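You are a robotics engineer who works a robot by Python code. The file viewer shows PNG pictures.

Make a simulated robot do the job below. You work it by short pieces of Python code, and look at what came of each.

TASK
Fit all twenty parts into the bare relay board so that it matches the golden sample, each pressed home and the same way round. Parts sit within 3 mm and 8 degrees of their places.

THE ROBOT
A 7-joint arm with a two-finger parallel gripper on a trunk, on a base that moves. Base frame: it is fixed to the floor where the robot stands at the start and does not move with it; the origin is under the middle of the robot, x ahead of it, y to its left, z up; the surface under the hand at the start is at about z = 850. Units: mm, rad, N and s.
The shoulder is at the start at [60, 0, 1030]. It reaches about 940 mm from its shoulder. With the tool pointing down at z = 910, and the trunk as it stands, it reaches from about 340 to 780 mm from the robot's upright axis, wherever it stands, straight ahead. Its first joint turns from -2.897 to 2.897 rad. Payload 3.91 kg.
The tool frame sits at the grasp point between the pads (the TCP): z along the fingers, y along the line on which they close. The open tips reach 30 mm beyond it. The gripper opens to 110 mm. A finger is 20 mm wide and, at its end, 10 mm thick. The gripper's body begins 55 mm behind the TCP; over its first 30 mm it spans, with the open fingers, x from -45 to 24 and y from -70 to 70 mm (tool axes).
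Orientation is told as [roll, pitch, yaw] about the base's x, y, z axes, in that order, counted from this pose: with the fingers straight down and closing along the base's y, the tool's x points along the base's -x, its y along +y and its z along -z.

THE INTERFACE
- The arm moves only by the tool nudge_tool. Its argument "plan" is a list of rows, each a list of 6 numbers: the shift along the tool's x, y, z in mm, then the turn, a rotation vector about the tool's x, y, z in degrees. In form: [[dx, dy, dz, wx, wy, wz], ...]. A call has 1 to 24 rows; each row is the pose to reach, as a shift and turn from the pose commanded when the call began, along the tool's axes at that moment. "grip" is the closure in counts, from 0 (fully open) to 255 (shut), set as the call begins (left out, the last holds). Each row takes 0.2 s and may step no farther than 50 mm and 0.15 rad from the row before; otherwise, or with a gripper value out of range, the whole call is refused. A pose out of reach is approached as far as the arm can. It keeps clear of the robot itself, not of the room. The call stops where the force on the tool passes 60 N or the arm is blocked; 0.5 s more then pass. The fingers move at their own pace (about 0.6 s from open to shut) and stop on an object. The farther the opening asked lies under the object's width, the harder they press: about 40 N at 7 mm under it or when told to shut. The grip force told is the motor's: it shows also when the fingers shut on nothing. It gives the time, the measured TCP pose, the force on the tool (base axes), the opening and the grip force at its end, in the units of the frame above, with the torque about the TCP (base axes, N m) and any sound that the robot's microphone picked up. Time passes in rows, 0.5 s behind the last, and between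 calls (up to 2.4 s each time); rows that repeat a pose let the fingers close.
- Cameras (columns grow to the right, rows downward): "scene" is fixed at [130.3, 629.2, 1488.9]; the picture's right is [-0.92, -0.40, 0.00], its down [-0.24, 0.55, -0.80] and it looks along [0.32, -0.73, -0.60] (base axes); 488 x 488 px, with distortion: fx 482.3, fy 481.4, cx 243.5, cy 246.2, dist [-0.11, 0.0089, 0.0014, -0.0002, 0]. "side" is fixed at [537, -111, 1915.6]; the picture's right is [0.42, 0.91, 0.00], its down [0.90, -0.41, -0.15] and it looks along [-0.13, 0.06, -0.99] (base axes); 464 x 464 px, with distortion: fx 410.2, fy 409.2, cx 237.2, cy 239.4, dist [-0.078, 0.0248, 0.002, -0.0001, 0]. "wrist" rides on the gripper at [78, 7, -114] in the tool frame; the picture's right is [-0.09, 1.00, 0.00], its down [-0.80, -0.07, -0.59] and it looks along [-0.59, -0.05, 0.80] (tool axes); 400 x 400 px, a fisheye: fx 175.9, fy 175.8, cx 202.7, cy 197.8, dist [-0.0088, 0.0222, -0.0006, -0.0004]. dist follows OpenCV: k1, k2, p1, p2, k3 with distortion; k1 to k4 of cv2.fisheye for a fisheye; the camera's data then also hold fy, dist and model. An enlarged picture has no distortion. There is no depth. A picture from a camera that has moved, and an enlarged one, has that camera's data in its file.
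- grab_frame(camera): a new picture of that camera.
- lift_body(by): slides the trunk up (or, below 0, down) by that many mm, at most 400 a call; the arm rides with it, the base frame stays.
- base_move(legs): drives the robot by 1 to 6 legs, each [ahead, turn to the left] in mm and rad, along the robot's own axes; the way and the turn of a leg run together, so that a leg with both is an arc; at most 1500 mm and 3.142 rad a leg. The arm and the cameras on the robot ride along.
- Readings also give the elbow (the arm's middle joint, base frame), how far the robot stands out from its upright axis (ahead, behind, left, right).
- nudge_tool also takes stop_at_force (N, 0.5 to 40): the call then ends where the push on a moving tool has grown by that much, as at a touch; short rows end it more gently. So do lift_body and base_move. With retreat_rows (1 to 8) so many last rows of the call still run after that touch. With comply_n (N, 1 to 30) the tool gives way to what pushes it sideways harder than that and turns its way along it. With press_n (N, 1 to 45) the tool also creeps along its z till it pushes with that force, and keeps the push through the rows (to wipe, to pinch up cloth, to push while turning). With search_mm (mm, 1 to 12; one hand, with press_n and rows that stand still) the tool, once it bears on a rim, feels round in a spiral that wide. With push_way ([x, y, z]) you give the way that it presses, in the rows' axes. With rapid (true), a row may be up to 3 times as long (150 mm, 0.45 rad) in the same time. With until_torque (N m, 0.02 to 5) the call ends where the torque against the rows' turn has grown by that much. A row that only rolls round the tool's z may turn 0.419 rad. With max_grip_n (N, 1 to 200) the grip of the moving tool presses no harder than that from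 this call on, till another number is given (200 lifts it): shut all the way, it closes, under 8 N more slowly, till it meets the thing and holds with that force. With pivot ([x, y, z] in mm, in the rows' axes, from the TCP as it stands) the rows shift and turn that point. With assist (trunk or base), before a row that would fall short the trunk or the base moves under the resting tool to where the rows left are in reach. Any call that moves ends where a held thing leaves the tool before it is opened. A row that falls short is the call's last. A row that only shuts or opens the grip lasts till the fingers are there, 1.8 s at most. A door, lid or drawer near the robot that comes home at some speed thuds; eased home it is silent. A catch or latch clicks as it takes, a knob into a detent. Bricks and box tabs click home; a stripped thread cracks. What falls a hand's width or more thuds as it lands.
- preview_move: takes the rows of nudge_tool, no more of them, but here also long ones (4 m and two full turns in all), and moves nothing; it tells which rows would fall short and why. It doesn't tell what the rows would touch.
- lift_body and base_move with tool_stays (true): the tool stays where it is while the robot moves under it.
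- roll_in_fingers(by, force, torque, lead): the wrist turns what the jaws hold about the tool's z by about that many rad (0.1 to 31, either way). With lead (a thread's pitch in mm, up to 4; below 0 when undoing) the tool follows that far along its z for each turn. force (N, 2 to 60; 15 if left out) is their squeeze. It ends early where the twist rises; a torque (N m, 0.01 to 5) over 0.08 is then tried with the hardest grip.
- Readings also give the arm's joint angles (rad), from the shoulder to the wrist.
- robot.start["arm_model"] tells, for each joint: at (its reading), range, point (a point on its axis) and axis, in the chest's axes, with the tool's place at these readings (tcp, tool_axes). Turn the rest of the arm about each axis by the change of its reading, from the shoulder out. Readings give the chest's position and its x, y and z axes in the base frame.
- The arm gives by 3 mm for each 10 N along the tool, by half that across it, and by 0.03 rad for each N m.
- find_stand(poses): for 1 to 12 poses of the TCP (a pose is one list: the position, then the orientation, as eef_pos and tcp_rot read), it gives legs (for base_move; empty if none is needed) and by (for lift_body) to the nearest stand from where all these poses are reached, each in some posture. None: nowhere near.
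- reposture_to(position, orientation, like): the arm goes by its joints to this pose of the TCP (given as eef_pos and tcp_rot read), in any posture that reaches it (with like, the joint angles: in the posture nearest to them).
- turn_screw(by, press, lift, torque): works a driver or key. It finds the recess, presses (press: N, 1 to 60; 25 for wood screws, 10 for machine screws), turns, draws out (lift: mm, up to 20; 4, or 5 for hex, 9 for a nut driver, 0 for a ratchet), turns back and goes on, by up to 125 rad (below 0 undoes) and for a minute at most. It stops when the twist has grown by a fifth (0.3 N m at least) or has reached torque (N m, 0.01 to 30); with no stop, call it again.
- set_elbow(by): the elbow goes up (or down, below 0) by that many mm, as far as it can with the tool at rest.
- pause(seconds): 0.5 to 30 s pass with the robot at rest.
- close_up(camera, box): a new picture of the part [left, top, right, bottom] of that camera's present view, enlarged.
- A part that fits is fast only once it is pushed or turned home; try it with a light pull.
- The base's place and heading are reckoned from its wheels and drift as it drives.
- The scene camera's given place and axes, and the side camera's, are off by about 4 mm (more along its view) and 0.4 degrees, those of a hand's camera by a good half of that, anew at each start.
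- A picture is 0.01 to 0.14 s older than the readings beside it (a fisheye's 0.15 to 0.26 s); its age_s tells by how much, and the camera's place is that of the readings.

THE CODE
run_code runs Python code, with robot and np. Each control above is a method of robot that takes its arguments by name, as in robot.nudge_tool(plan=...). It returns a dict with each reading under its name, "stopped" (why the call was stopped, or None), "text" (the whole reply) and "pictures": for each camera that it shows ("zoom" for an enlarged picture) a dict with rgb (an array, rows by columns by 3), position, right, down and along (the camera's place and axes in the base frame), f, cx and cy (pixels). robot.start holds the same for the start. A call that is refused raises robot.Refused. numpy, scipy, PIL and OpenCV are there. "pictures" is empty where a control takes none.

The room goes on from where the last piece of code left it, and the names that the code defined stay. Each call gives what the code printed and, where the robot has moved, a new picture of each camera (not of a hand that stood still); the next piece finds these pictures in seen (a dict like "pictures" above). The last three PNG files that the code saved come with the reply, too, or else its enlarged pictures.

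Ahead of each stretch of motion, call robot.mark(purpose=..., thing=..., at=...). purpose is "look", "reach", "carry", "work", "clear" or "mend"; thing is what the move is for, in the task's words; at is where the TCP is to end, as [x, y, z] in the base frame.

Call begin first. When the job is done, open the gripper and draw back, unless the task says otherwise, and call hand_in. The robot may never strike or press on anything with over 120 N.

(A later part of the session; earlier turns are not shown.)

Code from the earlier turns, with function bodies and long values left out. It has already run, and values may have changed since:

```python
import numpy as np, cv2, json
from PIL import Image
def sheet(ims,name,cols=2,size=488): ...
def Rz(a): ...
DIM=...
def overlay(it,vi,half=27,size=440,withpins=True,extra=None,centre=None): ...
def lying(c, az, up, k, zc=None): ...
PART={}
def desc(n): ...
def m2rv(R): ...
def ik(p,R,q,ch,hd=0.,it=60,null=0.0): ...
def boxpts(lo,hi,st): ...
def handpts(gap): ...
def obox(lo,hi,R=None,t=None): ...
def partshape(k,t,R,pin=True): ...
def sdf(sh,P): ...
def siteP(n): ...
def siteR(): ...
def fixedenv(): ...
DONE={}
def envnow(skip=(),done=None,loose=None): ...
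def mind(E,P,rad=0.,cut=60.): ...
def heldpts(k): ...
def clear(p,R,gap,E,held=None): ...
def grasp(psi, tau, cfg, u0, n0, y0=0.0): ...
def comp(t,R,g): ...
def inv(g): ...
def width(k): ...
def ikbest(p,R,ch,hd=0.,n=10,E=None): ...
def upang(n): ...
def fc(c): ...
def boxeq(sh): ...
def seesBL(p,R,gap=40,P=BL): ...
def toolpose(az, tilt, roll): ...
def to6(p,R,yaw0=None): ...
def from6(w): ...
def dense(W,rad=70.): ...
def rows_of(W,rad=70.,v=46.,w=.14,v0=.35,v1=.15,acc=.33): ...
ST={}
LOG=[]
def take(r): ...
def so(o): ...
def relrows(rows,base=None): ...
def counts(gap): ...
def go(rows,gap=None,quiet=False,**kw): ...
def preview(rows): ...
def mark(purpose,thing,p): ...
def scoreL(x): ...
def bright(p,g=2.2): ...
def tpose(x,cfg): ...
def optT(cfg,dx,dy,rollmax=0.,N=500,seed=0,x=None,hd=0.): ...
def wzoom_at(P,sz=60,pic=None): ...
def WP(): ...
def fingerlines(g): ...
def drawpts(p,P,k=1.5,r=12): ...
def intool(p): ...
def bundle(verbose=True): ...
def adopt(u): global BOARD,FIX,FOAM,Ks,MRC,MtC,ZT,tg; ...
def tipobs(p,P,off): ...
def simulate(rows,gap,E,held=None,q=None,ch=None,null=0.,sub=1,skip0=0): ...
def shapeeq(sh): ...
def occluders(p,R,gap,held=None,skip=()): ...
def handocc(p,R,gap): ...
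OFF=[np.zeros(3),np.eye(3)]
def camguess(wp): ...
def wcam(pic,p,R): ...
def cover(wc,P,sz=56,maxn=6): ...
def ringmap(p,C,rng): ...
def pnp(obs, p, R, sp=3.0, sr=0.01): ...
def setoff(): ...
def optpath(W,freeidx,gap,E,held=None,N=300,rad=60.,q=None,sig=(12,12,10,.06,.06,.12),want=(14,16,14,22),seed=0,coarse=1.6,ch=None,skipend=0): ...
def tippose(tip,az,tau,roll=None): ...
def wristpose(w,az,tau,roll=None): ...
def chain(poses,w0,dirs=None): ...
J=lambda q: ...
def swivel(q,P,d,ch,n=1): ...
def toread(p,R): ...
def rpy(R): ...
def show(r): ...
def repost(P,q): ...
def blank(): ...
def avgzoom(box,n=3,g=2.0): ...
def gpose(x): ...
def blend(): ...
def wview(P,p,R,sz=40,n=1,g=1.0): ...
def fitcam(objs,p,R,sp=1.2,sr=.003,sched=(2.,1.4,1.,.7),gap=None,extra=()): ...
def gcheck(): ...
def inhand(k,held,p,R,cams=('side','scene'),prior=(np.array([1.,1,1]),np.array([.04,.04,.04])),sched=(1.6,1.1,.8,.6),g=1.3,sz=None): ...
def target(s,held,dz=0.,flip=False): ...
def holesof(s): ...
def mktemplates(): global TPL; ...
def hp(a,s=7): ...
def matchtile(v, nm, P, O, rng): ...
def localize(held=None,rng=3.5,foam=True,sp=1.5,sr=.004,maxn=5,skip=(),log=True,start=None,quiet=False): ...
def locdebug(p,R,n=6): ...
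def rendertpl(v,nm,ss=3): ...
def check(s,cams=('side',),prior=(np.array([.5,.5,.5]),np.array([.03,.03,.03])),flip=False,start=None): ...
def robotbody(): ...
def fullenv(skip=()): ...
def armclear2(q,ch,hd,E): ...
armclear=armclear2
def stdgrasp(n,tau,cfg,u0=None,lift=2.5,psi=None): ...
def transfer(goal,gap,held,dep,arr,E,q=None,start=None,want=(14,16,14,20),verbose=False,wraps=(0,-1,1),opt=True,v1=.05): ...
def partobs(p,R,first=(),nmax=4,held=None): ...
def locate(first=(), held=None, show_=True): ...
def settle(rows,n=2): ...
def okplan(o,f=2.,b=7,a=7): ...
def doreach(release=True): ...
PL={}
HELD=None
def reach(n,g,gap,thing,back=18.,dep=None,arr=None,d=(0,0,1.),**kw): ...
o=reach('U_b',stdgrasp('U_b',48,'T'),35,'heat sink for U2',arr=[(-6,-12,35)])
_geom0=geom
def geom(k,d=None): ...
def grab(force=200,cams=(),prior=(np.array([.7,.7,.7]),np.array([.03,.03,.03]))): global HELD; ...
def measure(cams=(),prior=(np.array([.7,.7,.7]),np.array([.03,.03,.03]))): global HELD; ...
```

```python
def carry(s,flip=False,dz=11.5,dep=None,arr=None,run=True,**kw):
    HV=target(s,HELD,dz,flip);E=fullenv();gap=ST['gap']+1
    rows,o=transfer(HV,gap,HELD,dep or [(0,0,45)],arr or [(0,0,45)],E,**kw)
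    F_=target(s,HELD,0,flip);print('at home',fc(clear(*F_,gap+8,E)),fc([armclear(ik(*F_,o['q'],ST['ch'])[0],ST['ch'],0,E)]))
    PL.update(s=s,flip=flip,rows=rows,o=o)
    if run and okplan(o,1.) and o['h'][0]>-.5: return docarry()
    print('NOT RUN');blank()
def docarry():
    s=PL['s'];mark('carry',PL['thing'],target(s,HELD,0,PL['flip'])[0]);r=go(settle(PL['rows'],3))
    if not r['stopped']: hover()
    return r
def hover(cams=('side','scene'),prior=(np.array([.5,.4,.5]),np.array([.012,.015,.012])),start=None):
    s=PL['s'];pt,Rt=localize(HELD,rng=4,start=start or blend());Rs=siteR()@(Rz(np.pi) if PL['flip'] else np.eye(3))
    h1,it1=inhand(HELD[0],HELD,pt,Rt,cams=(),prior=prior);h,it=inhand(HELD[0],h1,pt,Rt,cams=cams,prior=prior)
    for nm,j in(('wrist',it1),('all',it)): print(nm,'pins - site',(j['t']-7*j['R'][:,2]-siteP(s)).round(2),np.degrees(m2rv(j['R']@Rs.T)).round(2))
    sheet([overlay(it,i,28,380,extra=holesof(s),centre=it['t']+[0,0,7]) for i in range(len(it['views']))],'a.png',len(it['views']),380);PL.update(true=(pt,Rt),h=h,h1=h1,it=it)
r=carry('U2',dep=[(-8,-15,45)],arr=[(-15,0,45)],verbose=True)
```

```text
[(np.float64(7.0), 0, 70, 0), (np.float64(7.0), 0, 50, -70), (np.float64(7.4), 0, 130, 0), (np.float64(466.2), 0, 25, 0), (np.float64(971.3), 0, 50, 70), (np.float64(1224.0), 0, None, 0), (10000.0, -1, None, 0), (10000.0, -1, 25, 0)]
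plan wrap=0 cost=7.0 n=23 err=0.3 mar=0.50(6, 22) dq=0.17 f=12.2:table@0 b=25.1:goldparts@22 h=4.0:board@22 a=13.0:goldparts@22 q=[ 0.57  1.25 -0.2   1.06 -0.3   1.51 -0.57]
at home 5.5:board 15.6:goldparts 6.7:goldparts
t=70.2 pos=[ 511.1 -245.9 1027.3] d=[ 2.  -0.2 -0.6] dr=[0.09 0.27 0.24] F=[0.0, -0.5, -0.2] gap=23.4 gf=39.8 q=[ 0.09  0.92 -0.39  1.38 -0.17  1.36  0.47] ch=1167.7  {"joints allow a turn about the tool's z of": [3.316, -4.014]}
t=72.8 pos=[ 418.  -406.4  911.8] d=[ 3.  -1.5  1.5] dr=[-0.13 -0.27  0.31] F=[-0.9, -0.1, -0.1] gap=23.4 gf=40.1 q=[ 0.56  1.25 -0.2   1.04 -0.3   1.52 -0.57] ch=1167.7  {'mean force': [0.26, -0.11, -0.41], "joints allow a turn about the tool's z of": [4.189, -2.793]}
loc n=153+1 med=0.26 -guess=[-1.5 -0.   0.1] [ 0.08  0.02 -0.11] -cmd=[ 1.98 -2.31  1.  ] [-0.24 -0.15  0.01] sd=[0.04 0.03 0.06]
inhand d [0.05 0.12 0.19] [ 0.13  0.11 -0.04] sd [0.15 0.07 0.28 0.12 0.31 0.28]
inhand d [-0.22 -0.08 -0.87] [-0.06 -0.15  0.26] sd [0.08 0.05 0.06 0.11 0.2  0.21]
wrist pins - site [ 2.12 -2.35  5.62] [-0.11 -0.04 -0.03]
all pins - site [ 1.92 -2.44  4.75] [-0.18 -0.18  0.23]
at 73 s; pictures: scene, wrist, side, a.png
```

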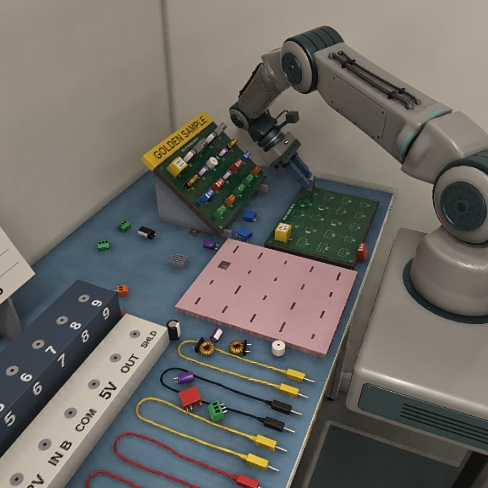

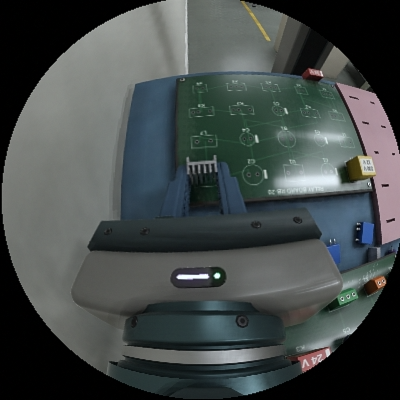

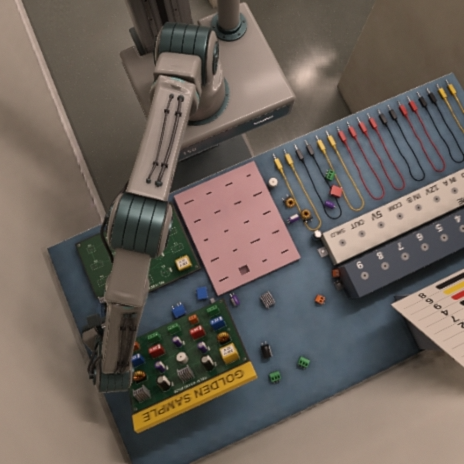

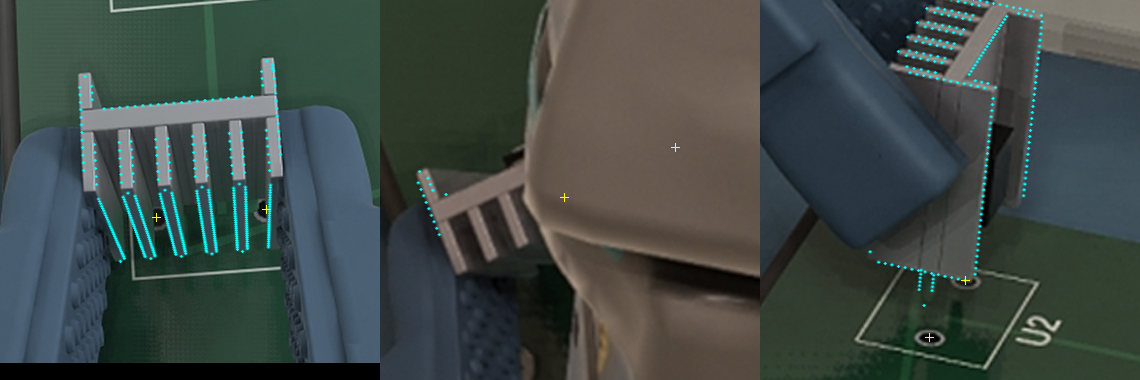

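```python
def insert(use='h',force=12,tilt=.6):
    global HELD
    s=PL['s'];fl=PL['flip'];h=PL[use] if isinstance(use,str) else use;HELD=h;ST['cmd']=PL['true'];dz0=(comp(*PL['true'],h[1:])[0]-siteP(s))[2]
    dzs=[max(dz0-.5,10.3),9.8,8.6,7.2,5.6,3.8,2,.2,-1.5,-3,-4.5,-6]
    rows=[target(s,h,dz,fl) for dz in dzs];mark('work',PL['thing'],target(s,h,0,fl)[0]);m0=ST['meas'];c0=ST['cmd']
    r=go(rows,stop_at_force=force,quiet=True) if False else robot.nudge_tool(plan=relrows(rows),stop_at_force=force)
    take(r);est=c0[0]+ST['meas'][0]-m0[0];dz=(est-target(s,h,0,fl)[0])
    print('t',r['clock'],'stopped',(r['stopped'] or '')[:60],'| heard',r.get('heard'),'| F',r['force'],'| est offset',dz.round(1),'gap',r['finger_gap'])
    pt,Rt=localize(h,rng=3,start=(est,rows[-1][1]),maxn=3,quiet=True);Rs=siteR()@(Rz(np.pi) if fl else np.eye(3))
    h2,it=inhand(h[0],h,pt,Rt,cams=('scene',),prior=(np.array([.5,.5,.5]),np.array([.02,.02,.02])));e=it['t']-siteP(s);print('part - site',e.round(2),np.degrees(m2rv(it['R']@Rs.T)).round(2))
    sheet([overlay(it,i,28,330,withpins=False) for i in range(2)],'a.png',2,330)
    if r['stopped']: ST['cmd']=target(s,h,(pt-target(s,h,0,fl)[0])[2]-max(0,r['force'][2])*.22,fl)
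    else: ST['cmd']=rows[-1]
    ok=r.get('heard') and 'snap' in r['heard'] and e[2]<1.6
    if ok: DONE[s]=True;HELD=None
    print('OK' if ok else 'NOT SEATED');return r
r=insert()
```

```text
t 76.0 stopped stopped in row 12: the force on the tool changed by as much  | heard snap | F [1.8, 1.1, -1.1] | est offset [ 1.   1.5 -1.3] gap 23.4
inhand d [ 0.23 -0.01  0.6 ] [ 0.01 -0.38  0.24] sd [0.1  0.06 0.06 0.1  0.22 0.24]
part - site [ 0.79 -0.02  0.09] [-0.19  0.03  0.51]
OK
at 76 s; pictures: scene, wrist, side, a.png
```

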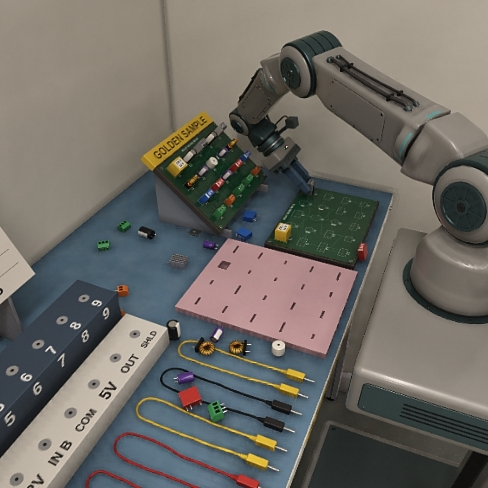

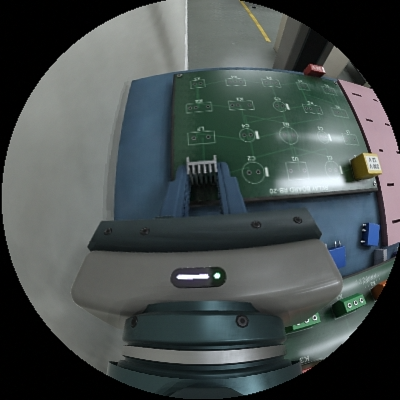

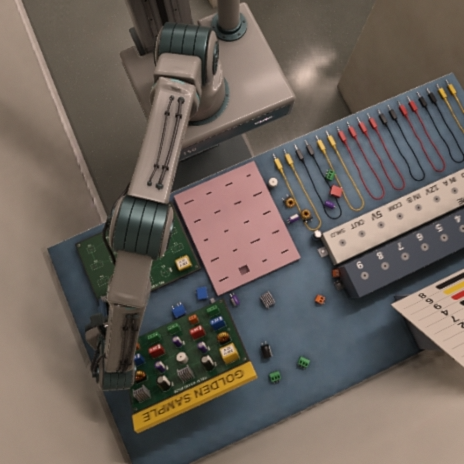

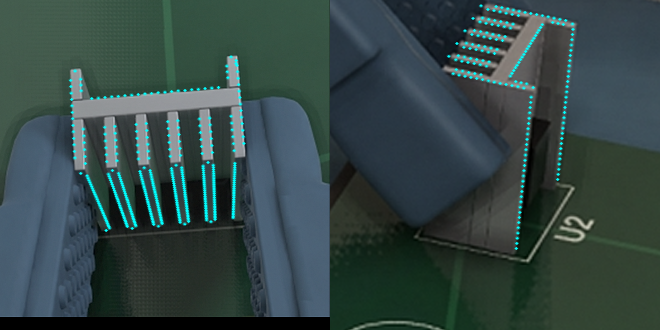

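```python
SH=[]
def keep():
    im=np.array(Image.open('a.png').convert('RGB'))
    if im.shape[0]>10: SH.append(cv2.resize(im,None,fx=300/im.shape[0],fy=300/im.shape[0],interpolation=cv2.INTER_AREA))
def flush():
    if not SH: return blank()
    W_=1200;lines=[];cur=[]
    for im in SH:
        if sum(i.shape[1] for i in cur)+im.shape[1]>W_ and cur: lines.append(cur);cur=[]
        cur.append(im)
    lines.append(cur);W_=max(sum(i.shape[1] for i in l) for l in lines)
    Image.fromarray(np.vstack([np.pad(np.hstack(l),((0,0),(0,W_-sum(i.shape[1] for i in l)),(0,0))) for l in lines])).save('a.png');SH.clear()
def go(rows,gap=None,quiet=False,**kw):
    nc=int(np.ceil(len(rows)/24));per=int(np.ceil(len(rows)/nc))
    for i in range(0,len(rows),per):
        rr=rows[i:i+per];a=dict(kw)
        if gap is not None and i==0: a['grip']=counts(gap)
        r=robot.nudge_tool(plan=relrows(rr),**a);take(r);ST['cmd']=rr[-1];p,R=ST['meas'];LOG.append(dict(cmd=rr[-1],r={k:v for k,v in r.items() if k!='pictures'}))
        if r['stopped'] or r.get('heard') or (not quiet and i+per>=len(rows)):
            print(f"t={r['clock']} d={(p-rr[-1][0]).round(1)} F={r['force']} gap={r['finger_gap']} gf={r['grasp_force']} q={ST['q'].round(2)}",r['stopped'] or '',r.get('heard') or '')
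        if r['stopped']: ST['cmd']=(OFF[1]@p+OFF[0],OFF[1]@R);break
    return r
def fetch(n,g,gap,thing,s=None,rk={},ck={},gk={},release=True,wtol=2.6):
    o=reach(n,g,gap,thing,**rk)
    if not okplan(o): print('PLAN NOT OK');return flush()
    r=doreach(release)
    if r['stopped']: return flush()
    if np.linalg.norm(ST['true'][0]-PL['rows'][-1][0])>7: print('FAR OFF');keep();return flush()
    j=grab(**gk)
    if j is None: return flush()
    keep()
    if abs(ST['gap']+1-PL.get('w',width(HELD[0])))>wtol: print('ODD WIDTH');return flush()
    if s: carry(s,**ck);keep()
    flush()
fetch('U_a',stdgrasp('U_a',47,'T'),35,'heat sink for U1','U1',rk=dict(dep=[(-5,0,55)]),ck=dict(arr=[(-15,0,45)]))
```

```text
plan wrap=0 cost=4.9 n=17 err=0.2 mar=0.29(4, 13) dq=0.25 f=4.9:U2@0 b=24.5:goldparts@0 a=12.8:goldparts@0 q=[ 0.65  0.94  0.54  2.25  0.08 -0.64 -0.66]
at grasp 2.3:table 36.9:foam 119.9:foam
t=80.5 d=[-2.6  2.1  3.4] F=[0.3, 0.1, -0.2] gap=34.6 gf=0.1 q=[ 0.64  0.92  0.53  2.26  0.07 -0.63 -0.63]  
loc n=0+6 med=0.18 -guess=[-1.8 -0.5  0.3] [ 0.02 -0.02  0.11] -cmd=[-2.59  0.52  3.05] [ 0.3   0.16 -0.19] sd=[0.23 0.18 0.34]
fitcam [ 0.07  0.   -0.28] [ 0.03 -0.03 -0.05] sd [0.28 0.14 0.15]
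U_a moved [0.09 0.07 0.01] [0.3 0.9 0. ]
true-cmd [-2.52  0.52  2.77] [ 0.33  0.13 -0.24]
t=81.8 d=[-0.6  1.7 -1.7] F=[0.3, -0.3, -0.5] gap=34.6 gf=0.1 q=[ 0.62  0.97  0.5   2.22  0.06 -0.64 -0.65]  
t=82.4 d=[ 0.9  1.  -0.9] F=[0.3, -0.1, 0.0] gap=24.0 gf=39.8 q=[ 0.62  0.98  0.5   2.22  0.05 -0.63 -0.65]  
inhand d [ 1.56  0.18 -0.41] [-0.25  0.17 -0.04] sd [0.15 0.07 0.34 0.12 0.34 0.32]
plan wrap=0 cost=4.9 n=17 err=0.2 mar=0.31(4, 2) dq=0.25 f=12.9:table@0 b=26.9:goldparts@16 h=4.0:board@16 a=16.6:goldparts@16 q=[ 0.35  1.12 -0.28  1.39 -0.16  1.36 -0.48]
at home 6.0:board 18.5:goldparts 10.3:goldparts
t=86.5 d=[ 3.9 -0.8  0.5] F=[0.3, 0.5, 0.0] gap=23.7 gf=40.8 q=[ 0.38  1.12 -0.23  1.38 -0.2   1.38 -0.46]  
loc n=115+19 med=0.27 -guess=[-2.4 -0.4  0.9] [-0.05 -0.05 -0.09] -cmd=[ 2.69 -0.98  0.61] [-0.21  0.06  0.34] sd=[0.03 0.03 0.05]
inhand d [ 0.    0.12 -0.08] [ 0.26 -0.15  0.05] sd [0.14 0.06 0.29 0.12 0.31 0.27]
inhand d [-0.28 -0.09 -0.63] [-0.08 -0.02  0.3 ] sd [0.09 0.05 0.05 0.11 0.21 0.21]
wrist pins - site [ 2.66 -1.11  5.06] [ 0.04 -0.08  0.39]
all pins - site [ 2.38 -1.21  4.43] [-0.04 -0.11  0.68]
at 87 s; pictures: scene, wrist, side, a.png
```

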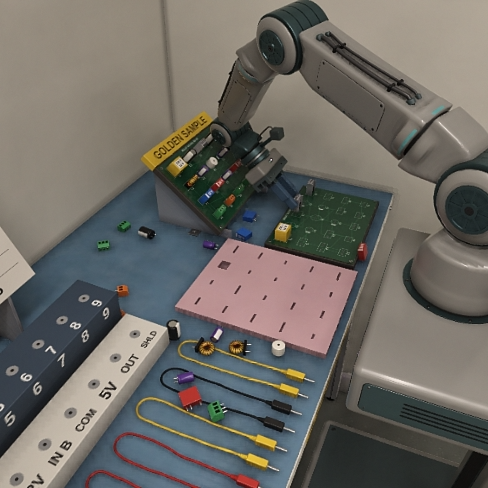

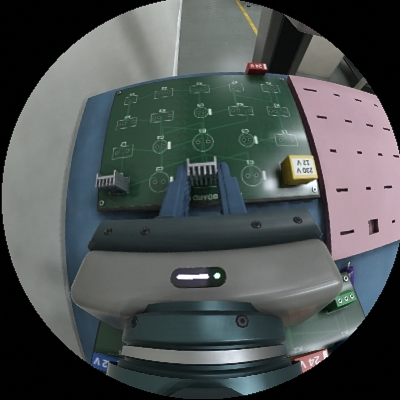

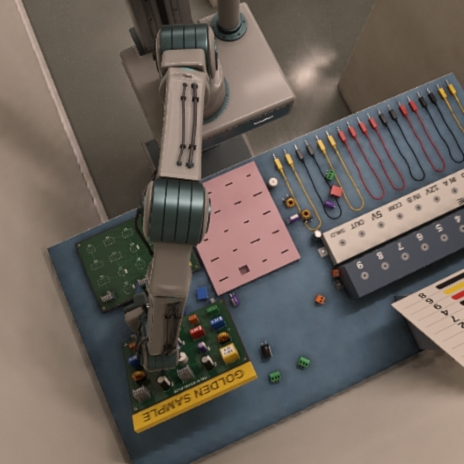

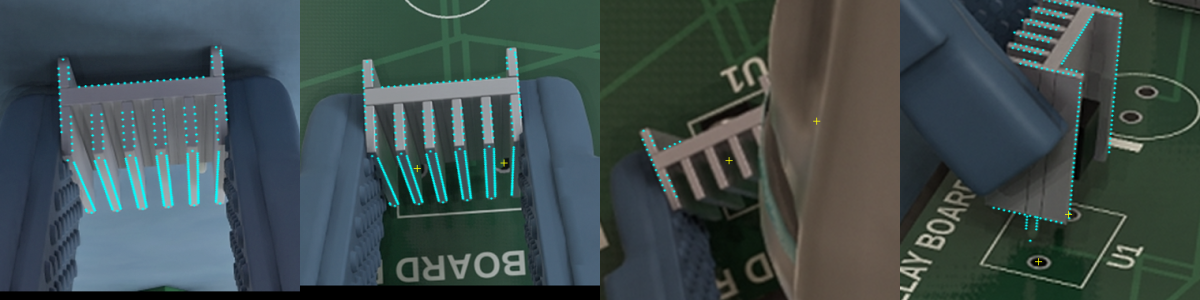

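```python
r=insert()
it=PART['CB_a'];print(upang('CB_a'))
for ph in(0,6,12,-6,-12):
    for tau in(90,100):
        g=grasp(upang('CB_a')+ph,tau,'F',15,-4.);P=comp(it['t'],it['R'],g);q,e=ik(*P,ST['q'],ST['ch'])
        print(ph,tau,fc(clear(*P,31,fullenv(['CB_a']))),fc([armclear(q,ST['ch'],0,fullenv())]),round(e,1),end=' | ')
```

```text
t 89.5 stopped stopped in row 12: the force on the tool changed by as much  | heard snap | F [-0.6, 0.4, -1.9] | est offset [0.8 1.5 1. ] gap 23.7
inhand d [ 0.04 -0.04  0.08] [-0.02 -0.63  0.06] sd [0.09 0.05 0.06 0.1  0.21 0.24]
part - site [ 0.75 -0.33 -0.05] [-0.16  0.01  0.32]
OK
-179.8727835892751
0 90 6.8:table -6.5:gold 24.2:gold 0.1 | 0 100 5.5:table -6.7:gold 42.0:gold 0.0 | 6 90 4.2:table -17.4:gold 18.4:gold 0.1 | 6 100 2.9:table -8.1:gold 31.1:goldparts 0.0 | 12 90 1.6:table -31.6:gold 15.1:gold 0.1 | 12 100 0.3:table -18.0:gold 21.2:goldparts 0.0 | -6 90 4.2:table 3.7:gold 35.8:gold 0.3 | -6 100 2.9:table 3.3:gold 50.3:gold 0.0 | -12 90 1.6:table 16.1:gold 50.5:gold 0.0 | -12 100 0.3:table 15.8:gold 62.4:gold 0.0 |
at 90 s; pictures: scene, wrist, side, a.png
```

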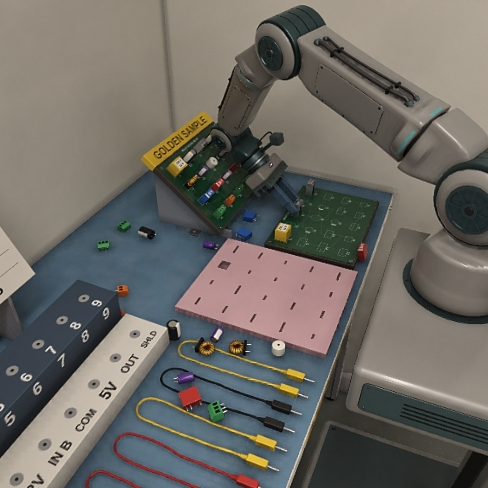

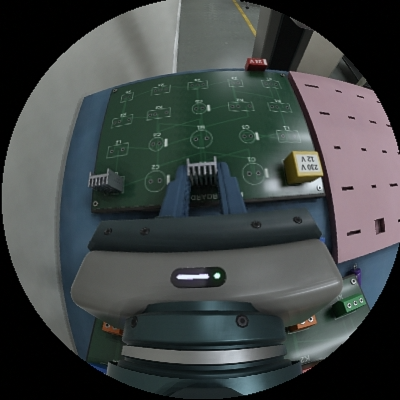

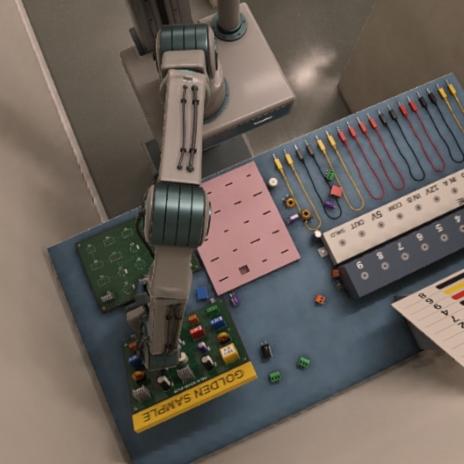

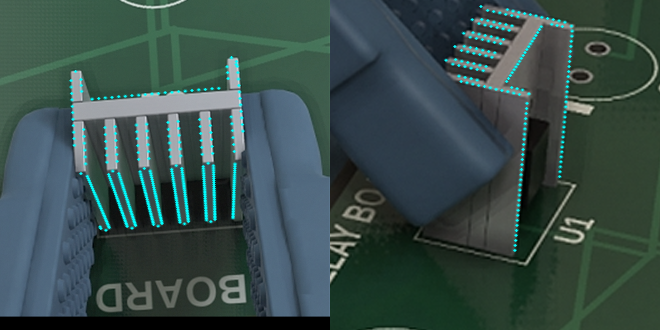

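```python
def setdown(c,az,up=None,dep=None,**kw):
    global HELD
    k=HELD[0];n=PL['n'];hh=-HELD[2].T[:,2];hn=np.degrees(np.arctan2(hh[1],hh[0]))   # side of the part that faces the hand
    t,R=lying(c,az,(hn if k[0]=='C' else 0 if abs(hn)<90 else 180) if up is None else up,k);Rt=R@HELD[2].T;p=t-Rt@HELD[1]
    rows,o=transfer((p+[0,0,6],Rt),ST['gap']+1,HELD,dep or [(0,0,30)],[(0,0,20)],fullenv(),v1=.12,**kw)
    if not(okplan(o,1.) and o['h'][0]>-.5): print('NOT RUN');return
    mark('carry',PL['thing'],p);r=go(rows)
    if r['stopped']: return
    m0=ST['meas'][0];c0=ST['cmd'][0];rows=[(p+[0,0,z],Rt) for z in(4.5,3,1.5,0,-1.5,-3,-4)]
    r=robot.nudge_tool(plan=relrows(rows),stop_at_force=3.5);take(r);print('down',(ST['meas'][0]-m0).round(1),r['force'],(r['stopped'] or '')[:30])
    ST['cmd']=(p,Rt) if r['stopped'] else rows[-1]
    it=PART[n];it['t'],it['R']=t,R;it['gone']=False;HELD=None;return True
def retilt(g,gap,up=5.):
    it=PART[PL['n']];GP=comp(it['t'],it['R'],g);PRE=(GP[0]+[0,0,up],GP[1]);w0=to6(*ST['cmd']);w1=to6(*PRE,yaw0=w0[5]);wm=w0+(w1-w0)*.25;wm[2]=max(w0[2],w1[2])+2
    rows=rows_of([w0,wm,w1],20,v0=.15,v1=.06,acc=.25);o=simulate(rows,gap,fullenv());print('tilt',so(o))
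    if not okplan(o,1.): print('NOT RUN');return
    PL.update(g=g,gap=gap,rows=rows,GP=GP);mark('reach',PL['thing'],GP[0]);r=go([ST['cmd']]*2+settle(rows),gap=gap)
    if r['stopped']: return
    p,R=blend();p,R=localize(None,start=(p,R),rng=3.5,maxn=3);sd=np.maximum(ST['locsd']*1.5,.15);it['unsure']=True;ob=partobs(p,R,nmax=3);it['unsure']=False
    if ob and sd.max()>.3: p,R=fitcam([o[:3] for o in ob],p,R,sp=np.minimum(sd*1.3,1.5),sr=.002,sched=(2.5,1.6,1.1,.7))
    t0,R0_=it['t'].copy(),it['R'].copy();k=it['k'];pr=np.array([.3,3,3.]) if k[0]!='C' else np.array([2,2,3.]);sr=np.array([.06,.005,.005]) if k[0]!='C' else np.array([.04,.04,.4])
    h,j=inhand(k,(k,R.T@(t0-p),R.T@R0_),p,R,prior=(pr,sr),sched=(3.5,2.5,1.6,1.1,.7));it['t'],it['R']=j['t'],j['R'];print(desc(PL['n']),'true-cmd',(p-ST['cmd'][0]).round(1))
    ST['true']=ST['cmd']=(p,R);sheet([overlay(j,i,28,330) for i in range(3)],'a.png',3,330);return True
fetch('CB_a',grasp(upang('CB_a')-10,90,'F',15,-3.5),31,'black capacitor for C1',rk=dict(dep=[(-5,0,55)],arr=[(0,14,50)]))
keep()
if HELD and abs(ST['gap']-21)<2.5 and setdown((560,-5),-5,dep=[(0,10,30)]):
    retilt(stdgrasp('CB_a',42,'F',lift=3.5),31);keep()
flush()
```

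```text
plan wrap=0 cost=4.5 n=16 err=0.2 mar=0.60(6, 2) dq=0.12 f=2.8:U1@0 b=8.4:gold@15 a=16.5:goldparts@0 q=[ 0.01  1.11 -0.15  1.18 -0.05  0.9   0.12]
at grasp 2.9:table 11.9:gold 45.5:gold
t=94.0 d=[-0.6  2.4  3.2] F=[0.4, -0.4, -0.3] gap=30.9 gf=0.1 q=[ 0.01  1.1  -0.14  1.18 -0.06  0.9   0.12]  
no landmarks; blend [680.1 -92.9 906. ]
fitcam [-0.38 -1.23  0.27] [-0.   -0.   -0.02] sd [0.53 0.36 1.19]
CB_a moved [ 0.02 -0.1   0.03] [-0.1  1.1  1. ]
true-cmd [-0.28 -0.63  1.68] [ 0.07 -0.07 -0.06]
t=95.3 d=[0.1 2.4 0.2] F=[-1.0, -0.4, -0.5] gap=30.9 gf=0.2 q=[ 0.02  1.15 -0.13  1.14 -0.06  0.91  0.11]  
t=95.8 d=[0.3 2.5 0. ] F=[-0.2, 0.2, 1.2] gap=20.2 gf=39.4 q=[ 0.02  1.15 -0.13  1.14 -0.06  0.91  0.11]  
inhand d [0.1  0.26 0.41] [ 1.19 -0.09  7.17] sd [0.39 0.15 0.21 0.3  0.39 0.84]
plan wrap=0 cost=1.4 n=8 err=0.3 mar=0.83(4, 6) dq=0.16 f=12.3:table@0 b=14.0:gold@0 h=6.3:table@7 a=54.1:gold@0 q=[ 0.01  0.88 -0.    1.73  0.01  0.53  0.05]
t=97.8 d=[-0.8  1.   0.6] F=[-0.4, 0.6, 0.2] gap=20.2 gf=40.0 q=[ 0.01  0.88 -0.    1.72  0.    0.55  0.05]  
down [ 0.2  1.4 -5.9] [-0.5, 0.8, -0.5] stopped in row 7: the force on
tilt n=10 err=0.2 mar=0.15(6, 9) dq=0.20 f=4.3:CB_a@0 b=41.4:table@9 a=65.6:gold@7 q=[0.03 1.45 0.02 0.67 0.03 1.85 0.06]
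t=103.2 d=[-0.2  3.3  3.3] F=[0.3, -0.3, 0.7] gap=31.4 gf=0.0 q=[0.03 1.45 0.02 0.67 0.03 1.86 0.05]  
loc n=25+51 med=0.11 -guess=[-1.2 -0.3  0.3] [-0.04 -0.12 -0.16] -cmd=[ 0.16 -0.07  1.41] [-0.18  0.02  0.09] sd=[0.14 0.13 0.17]
inhand d [ 1.1   1.09 -0.9 ] [-1.4   0.5  -3.32] sd [0.18 0.09 0.06 0.22 0.33 0.6 ]
CB_a: t=[559.2  -3.6 859.7] az=-3.5 el=-0.1 up=166.3 sd=[0.13 0.1  0.1  0.34 0.41 0.66] true-cmd [ 0.2 -0.1  1.4]
at 103 s; pictures: scene, wrist, side, a.png
```

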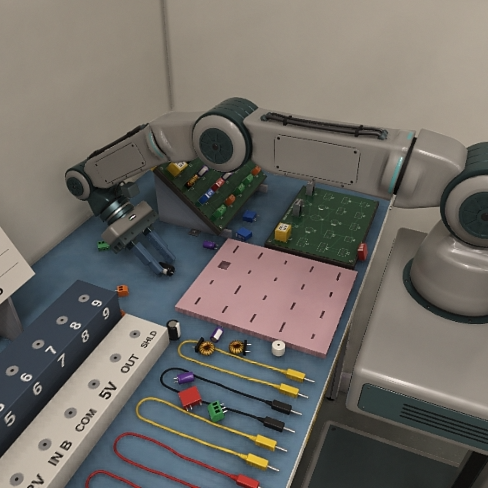

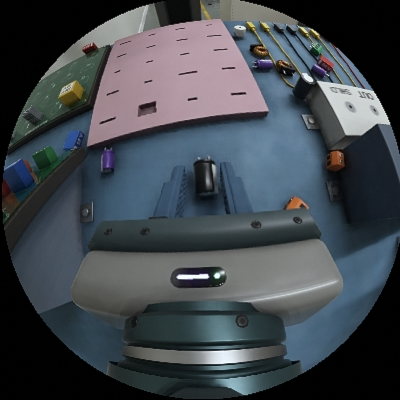

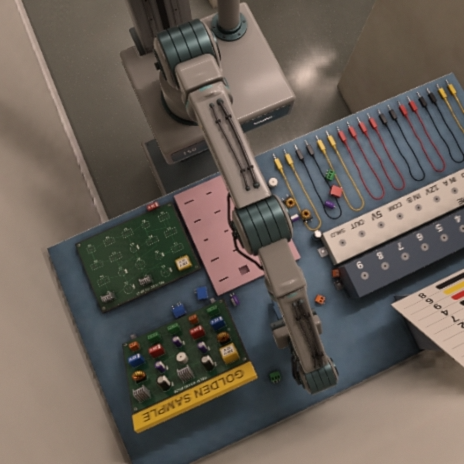

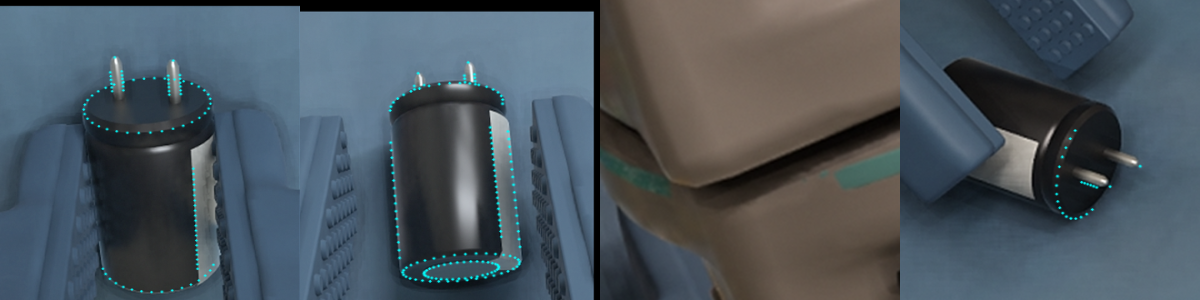

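```python
PL['g']=stdgrasp('CB_a',42,'F',lift=3.2)
j=grab(prior=(np.array([.7,.7,.7]),np.array([.03,.03,.15])));keep()
if j is not None and abs(ST['gap']-21)<2.5: carry('C1');keep()
flush()
```

```text
t=104.1 d=[-0.7  2.1  0.1] F=[-0.3, 0.7, 0.3] gap=31.4 gf=0.1 q=[0.02 1.47 0.01 0.66 0.02 1.85 0.04]  
t=104.9 d=[-0.5  2.3  0.2] F=[0.1, 0.7, 0.5] gap=20.0 gf=39.7 q=[0.02 1.46 0.01 0.67 0.02 1.85 0.04]  
inhand d [-0.25  0.11  0.07] [-0.35  0.14 -6.84] sd [0.32 0.11 0.11 0.23 0.34 0.85]
plan wrap=0 cost=20.1 n=19 err=0.2 mar=0.08(4, 16) dq=0.28 f=12.5:table@0 b=45.2:table@0 h=4.0:board@18 a=67.3:wallB@0 q=[ 1.6   1.    0.75  2.46 -0.08 -0.53 -1.04]
at home 5.1:board 42.2:KR_b 112.8:wallR
t=109.4 d=[1.1 0.8 0.6] F=[-0.6, 0.9, -0.3] gap=20.0 gf=39.9 q=[ 1.58  0.98  0.74  2.46 -0.1  -0.51 -1.01]  
loc n=44+4 med=0.30 -guess=[-1.4 -0.2  0.4] [-0.08  0.   -0.09] -cmd=[-0.23  0.07  0.04] [0.27 0.17 0.04] sd=[0.03 0.02 0.03]
inhand d [-0.32  0.1  -0.13] [ 0.42 -0.09  1.04] sd [0.35 0.09 0.11 0.21 0.34 0.54]
inhand d [-0.59  0.15  0.12] [-0.09  0.12  1.06] sd [0.11 0.07 0.04 0.16 0.22 0.47]
wrist pins - site [-0.66  0.43  4.35] [0.7  0.07 1.08]
all pins - site [-1.27  0.55  4.48] [0.61 0.19 2.14]
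at 109 s; pictures: scene, wrist, side, a.png
```

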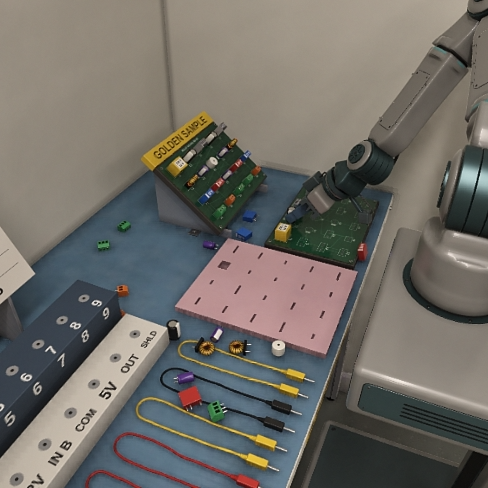

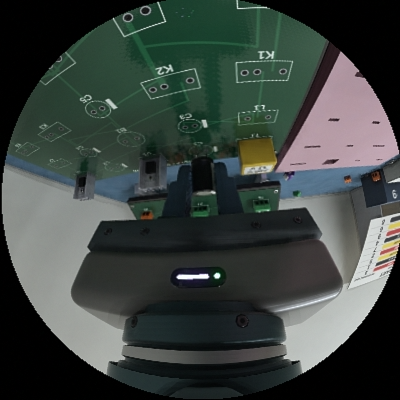

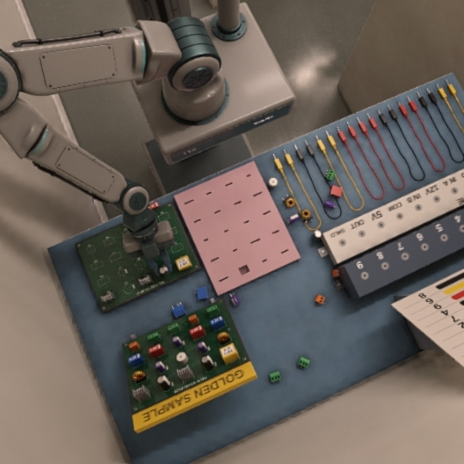

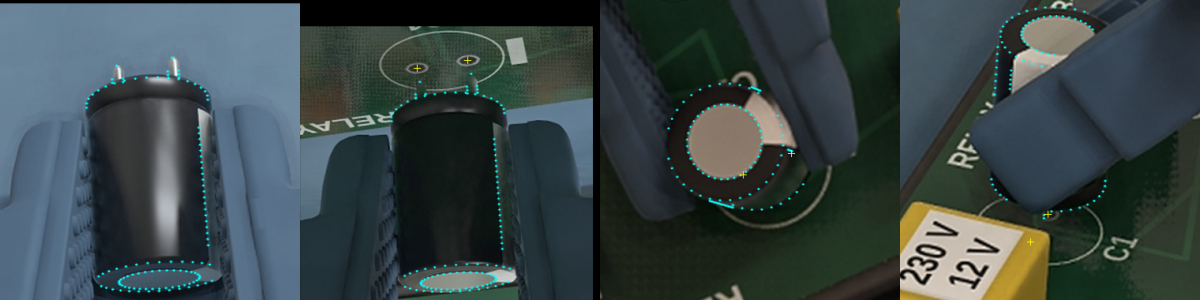

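```python
_geom1=geom
def geom(k,d=None):
    g=_geom1(k,d)
    if k in('CB','CS'):
        d=g['d'];r=d['r']
        for s in(1,-1):
            a=s*d['w'];e=np.array([np.sin(a),np.cos(a),0]);A=e*r*.64+[0,0,d['h']+.1];B=e*r*.95+[0,0,d['h']+.1]
            g['L']+=[(A+(B-A)*t0,A+(B-A)*t1) for t0,t1 in((0,.25),(.25,.5),(.5,.75),(.75,1))]
    return g
HELD=PL['h'];hover(prior=(np.array([.6,.4,.5]),np.array([.012,.012,.06])),start=PL['true']);keep()
r=insert();keep();flush()
```

```text
loc n=51+4 med=0.24 -guess=[-1.5 -0.2  0.4] [-0.07  0.   -0.08] -cmd=[-0.27  0.07  0.07] [0.29 0.17 0.06] sd=[0.03 0.02 0.03]
inhand d [-0.02  0.1   0.04] [ 0.03 -0.14  1.11] sd [0.33 0.1  0.11 0.19 0.29 0.72]
inhand d [ 0.04  0.02 -0.02] [0.   0.12 0.45] sd [0.11 0.07 0.04 0.15 0.21 0.51]
wrist pins - site [-1.32  0.68  4.55] [0.66 0.05 3.28]
all pins - site [-1.3   0.7   4.52] [0.65 0.17 3.73]
t 112.2 stopped stopped in row 11: the force on the tool changed by as much  | heard snap | F [0.1, 0.9, -2.6] | est offset [-1.2  0.3  0. ] gap 20.0
inhand d [-0.04  0.08  0.02] [ 0.06 -0.07  0.12] sd [0.16 0.11 0.05 0.23 0.3  0.58]
part - site [-0.22 -0.02  0.33] [-0.04 -0.57 -0.2 ]
OK
at 112 s; pictures: scene, wrist, side, a.png
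```

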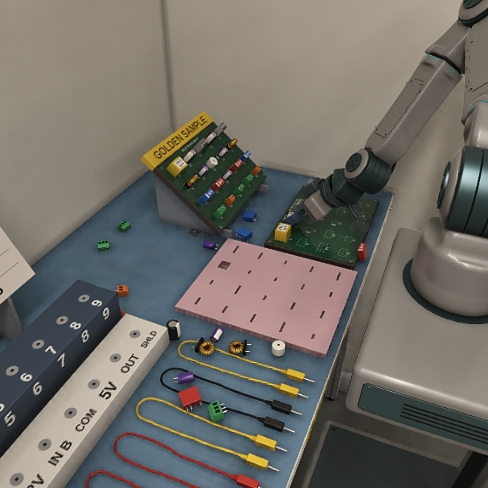

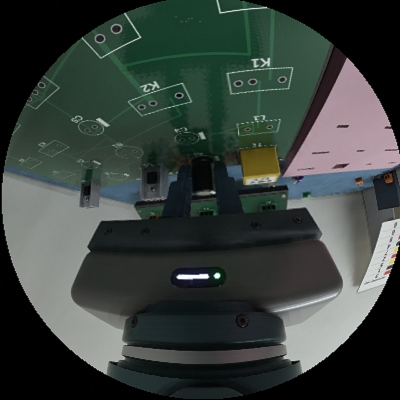

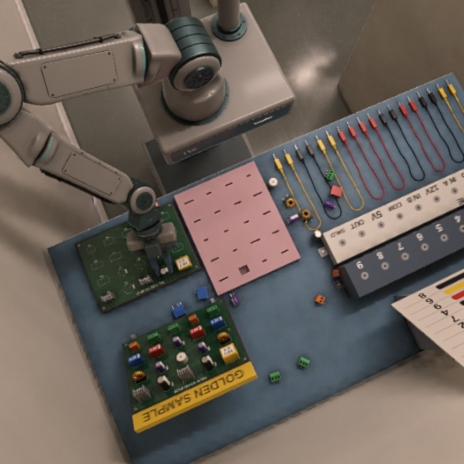

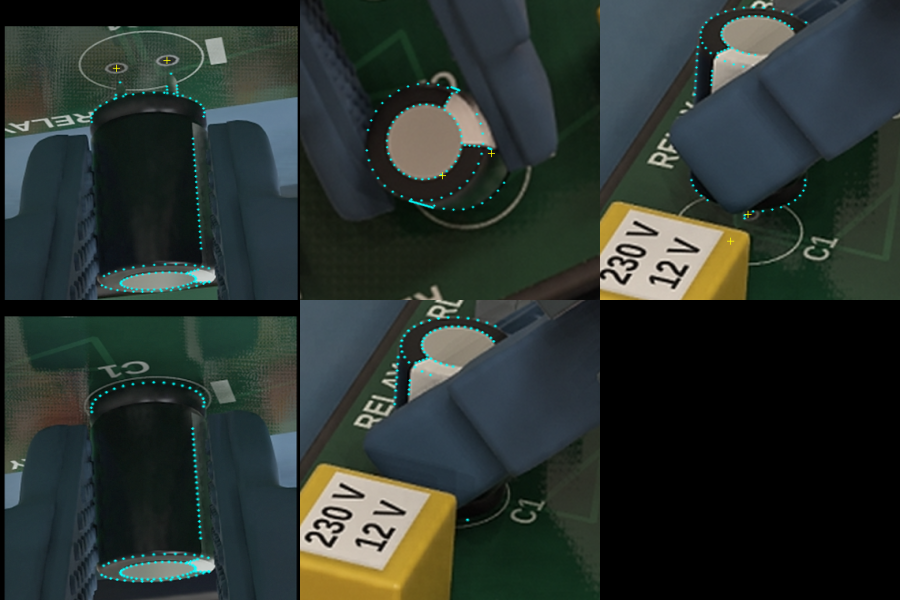

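```python
def bestgrasp(n,gap,fn,x0,lo,hi,sg,N=250,wf=3.,pen=None):
    it=PART[n];E=fullenv([n]);rs=np.random.RandomState(0);x=np.array(x0,float)
    def sc(x):
        c=clear(*comp(it['t'],it['R'],fn(x)),gap,E);return min(c[0][0]*wf,c[1][0],14)+.02*c[1][0]-(pen(x) if pen else 0),c
    b=sc(x)
    for i in range(N):
        y=np.clip(x+rs.randn(len(x))*sg*rs.rand(),lo,hi);s=sc(y)
        if s[0]>b[0]: x,b=y,s
    print(n,x.round(1),fc(b[1]));return fn(x),x
up=upang('CS_c');print(up)
for gap in(22,24):
    g,x=bestgrasp('CS_c',gap,lambda x:grasp(up+x[0],x[1],'F',x[2],x[3]),[6,100,11,-2],[-14,85,8,-4],[14,125,16,-2],[3,5,2,.5])
for n in('KB_a','KB_b'):
    print(n,upang(n));g,x=bestgrasp(n,37,lambda x:grasp(0,x[0],'F',x[1],x[2],x[3]),[95,11,-2,0],[70,6,-3.6,-1.5],[125,16,-1,1.5],[5,2,.5,1])
blank()
```

```text
33.209385120671435
CS_c [-9.8 89.4 12.  -2. ] 2.0:table 5.9:goldparts
CS_c [-9.4 90.8  9.7 -2. ] 1.8:table 5.3:goldparts
KB_a -0.36135860673009707
KB_a [92.9  6.  -1.  -0.4] 4.7:table 18.8:goldparts
KB_b -0.5140162580464863
KB_b [95.7  6.  -1.   1.5] 4.0:table 17.9:goldparts
at 112 s; pictures: none, as the robot has not moved
```

```python
fetch('CS_c',grasp(up-9,91,'F',11,-2.7),24,'purple capacitor for C5',rk=dict(d=(0,.25,1),arr=[(-8,16,45)]))
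keep()
if HELD and abs(ST['gap']-15)<2.5 and setdown((535,-35),4,dep=[(0,8,22)]):
    retilt(stdgrasp('CS_c',42,'F',lift=3.),25);keep()
flush()
```

```text
plan wrap=0 cost=24.5 n=14 err=0.3 mar=0.05(4, 1) dq=0.27 f=0.7:C1@0 b=16.0:goldparts@13 a=114.3:goldparts@13 q=[ 0.02  0.81 -0.17  1.9  -0.07  0.38 -0.1 ]
at grasp 1.2:table 4.4:goldparts 101.0:goldparts
PLAN NOT OK
at 112 s; pictures: none, as the robot has not moved
```

```python
def reach(n,g,gap,thing,back=18.,dep=None,arr=None,d=(0,0,1.),rel=None,**kw):
    it=PART[n];GP=comp(it['t'],it['R'],g);d=np.array(d,float);d/=np.linalg.norm(d);PRE=(GP[0]+d*back,GP[1]);rel=rel or max(gap,ST['gap']+9.5)
    rows,o=transfer(PRE,rel,None,dep or [(0,0,48)],arr or [d*35],fullenv(),**kw)
    print('at grasp',fc(clear(*GP,gap,fullenv([n]))),fc([armclear(ik(*GP,o['q'],ST['ch'])[0],ST['ch'],0,fullenv())]))
    PL.update(n=n,g=g,gap=gap,rel=rel,rows=rows,thing=thing,o=o,GP=GP);return o
def doreach(release=True):
    rows=PL['rows'];mark('reach',PL['thing'],PL['GP'][0])
    r=go(([ST['cmd']]*2 if release else [])+settle(rows),gap=PL['rel'])
    if r['stopped']: return r
    p,R=locate([PL['n']]);ST['cmd']=(p,R);return r
def grab(force=200,cams=(),prior=None,zb=.4):
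    it=PART[PL['n']];GP=comp(it['t'],it['R'],PL['g']);GP=(GP[0]+[0,0,zb],GP[1]);p,R=ST['cmd'];w0=to6(p,R);w1=to6(*GP,yaw0=w0[5]);wm=w1.copy();wm[:3]+=(PL['rows'][-1][0]-PL['GP'][0])*.55
    rows=rows_of([w0,wm,w1],6,v=7,v0=.6,v1=.25,acc=.5);mark('reach',PL['thing'],GP[0]);ch=abs(ST['gap']-PL['gap'])>3
    r=go(([rows[0]] if ch else [])+rows,gap=PL['gap'] if ch else None,quiet=True)
    if r['stopped'] or np.linalg.norm(r['force'])>9: print('CONTACT',r['force']);return
    r=go([GP],gap=0,max_grip_n=force);return measure(cams,prior or (np.array([.7,.7,.7]),np.array([.03,.03,.15 if it['k'][0] in'CB' else .03])))
def okplan(o,f=2.,b=7,a=7): return o['err']<1.5 and o['f'][0]>f and o['b'][0]>b and o['a'][0]>a and o['mar']>.04 and o['dq']<.4
fetch('CS_c',grasp(up-9,91,'F',11,-2.7),24,'purple capacitor for C5',rk=dict(d=(0,.25,1),arr=[(-8,16,45)],dep=[(4,0,50)]))
keep()
if HELD and abs(ST['gap']-15)<2.5 and setdown((535,-35),4,dep=[(0,8,22)]):
    retilt(stdgrasp('CS_c',42,'F',lift=3.),25);keep()
flush()
```

```text
plan wrap=0 cost=22.4 n=15 err=0.3 mar=0.07(4, 1) dq=0.27 f=3.6:C1@0 b=16.0:goldparts@14 a=113.5:goldparts@14 q=[ 0.06  0.81 -0.13  1.9  -0.16  0.39 -0.03]
at grasp 1.2:table 4.4:goldparts 100.1:goldparts
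t=116.3 d=[-1.3  0.1  2.6] F=[0.4, -0.6, 0.1] gap=29.4 gf=0.1 q=[ 0.08  0.8  -0.09  1.91 -0.21  0.39  0.01]  
loc n=0+4 med=0.18 -guess=[-2.1  0.9  1.2] [-0.03  0.13 -0.01] -cmd=[-0.36 -0.44  2.05] [ 0.09 -0.07 -0.09] sd=[0.21 0.35 0.54]
fitcam [0.08 0.05 0.15] [-0.02  0.   -0.05] sd [0.14 0.16 0.17]
CS_c moved [-0.3  -0.01  0.06] [-0.  -1.   0.1]
true-cmd [-0.28 -0.39  2.2 ] [ 0.07 -0.06 -0.14]
t=118.2 d=[-0.5  2.3 -0.5] F=[-0.1, -0.3, 0.6] gap=14.4 gf=39.8 q=[ 0.08  0.84 -0.1   1.91 -0.21  0.33  0.02]  
inhand d [ 0.16 -0.28  0.17] [ 0.71 -4.47 -4.91] sd [0.42 0.22 0.3  0.41 0.5  0.99]
plan wrap=0 cost=1.0 n=6 err=0.3 mar=0.64(4, 1) dq=0.08 f=10.0:gold@0 b=12.1:goldparts@0 h=6.0:table@5 a=110.2:goldparts@0 q=[ 0.14  0.82  0.08  1.91 -0.14  0.33 -0.05]
t=119.9 d=[-0.8  3.3  0.2] F=[0.3, 0.2, -1.2] gap=14.4 gf=40.1 q=[ 0.13  0.82  0.08  1.91 -0.14  0.32 -0.05]  
down [ 1.3 -0.9 -5.4] [-0.5, 0.2, 0.3] stopped in row 6: the force on
tilt n=11 err=0.2 mar=0.29(6, 10) dq=0.19 f=4.3:CS_c@0 b=40.9:table@10 a=57.3:gold@7 q=[ 0.05  1.34  0.05  0.92 -0.12  1.72 -0.06]
t=125.0 d=[0.3 3.7 2. ] F=[0.4, 0.1, 0.1] gap=25.3 gf=0.1 q=[ 0.04  1.34  0.04  0.92 -0.12  1.71 -0.06]  
loc n=0+48 med=0.07 -guess=[-1.4 -0.8  1.4] [ 0.08 -0.18 -0.04] -cmd=[0.29 1.11 2.63] [-0.47 -0.31  0.26] sd=[0.15 0.16 0.22]
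fitcam [-0.06 -0.11 -0.15] [-0.03 -0.04  0.01] sd [0.15 0.22 0.15]
inhand d [-1.51 -0.72  0.11] [1.24 0.93 0.26] sd [0.19 0.1  0.07 0.27 0.42 0.66]
CS_c: t=[535.1 -35.1 855.8] az=5.5 el=0.2 up=28.9 sd=[0.15 0.07 0.08 0.34 0.6  1.3 ] true-cmd [0.2 1.  2.5]
at 125 s; pictures: scene, wrist, side, a.png
```

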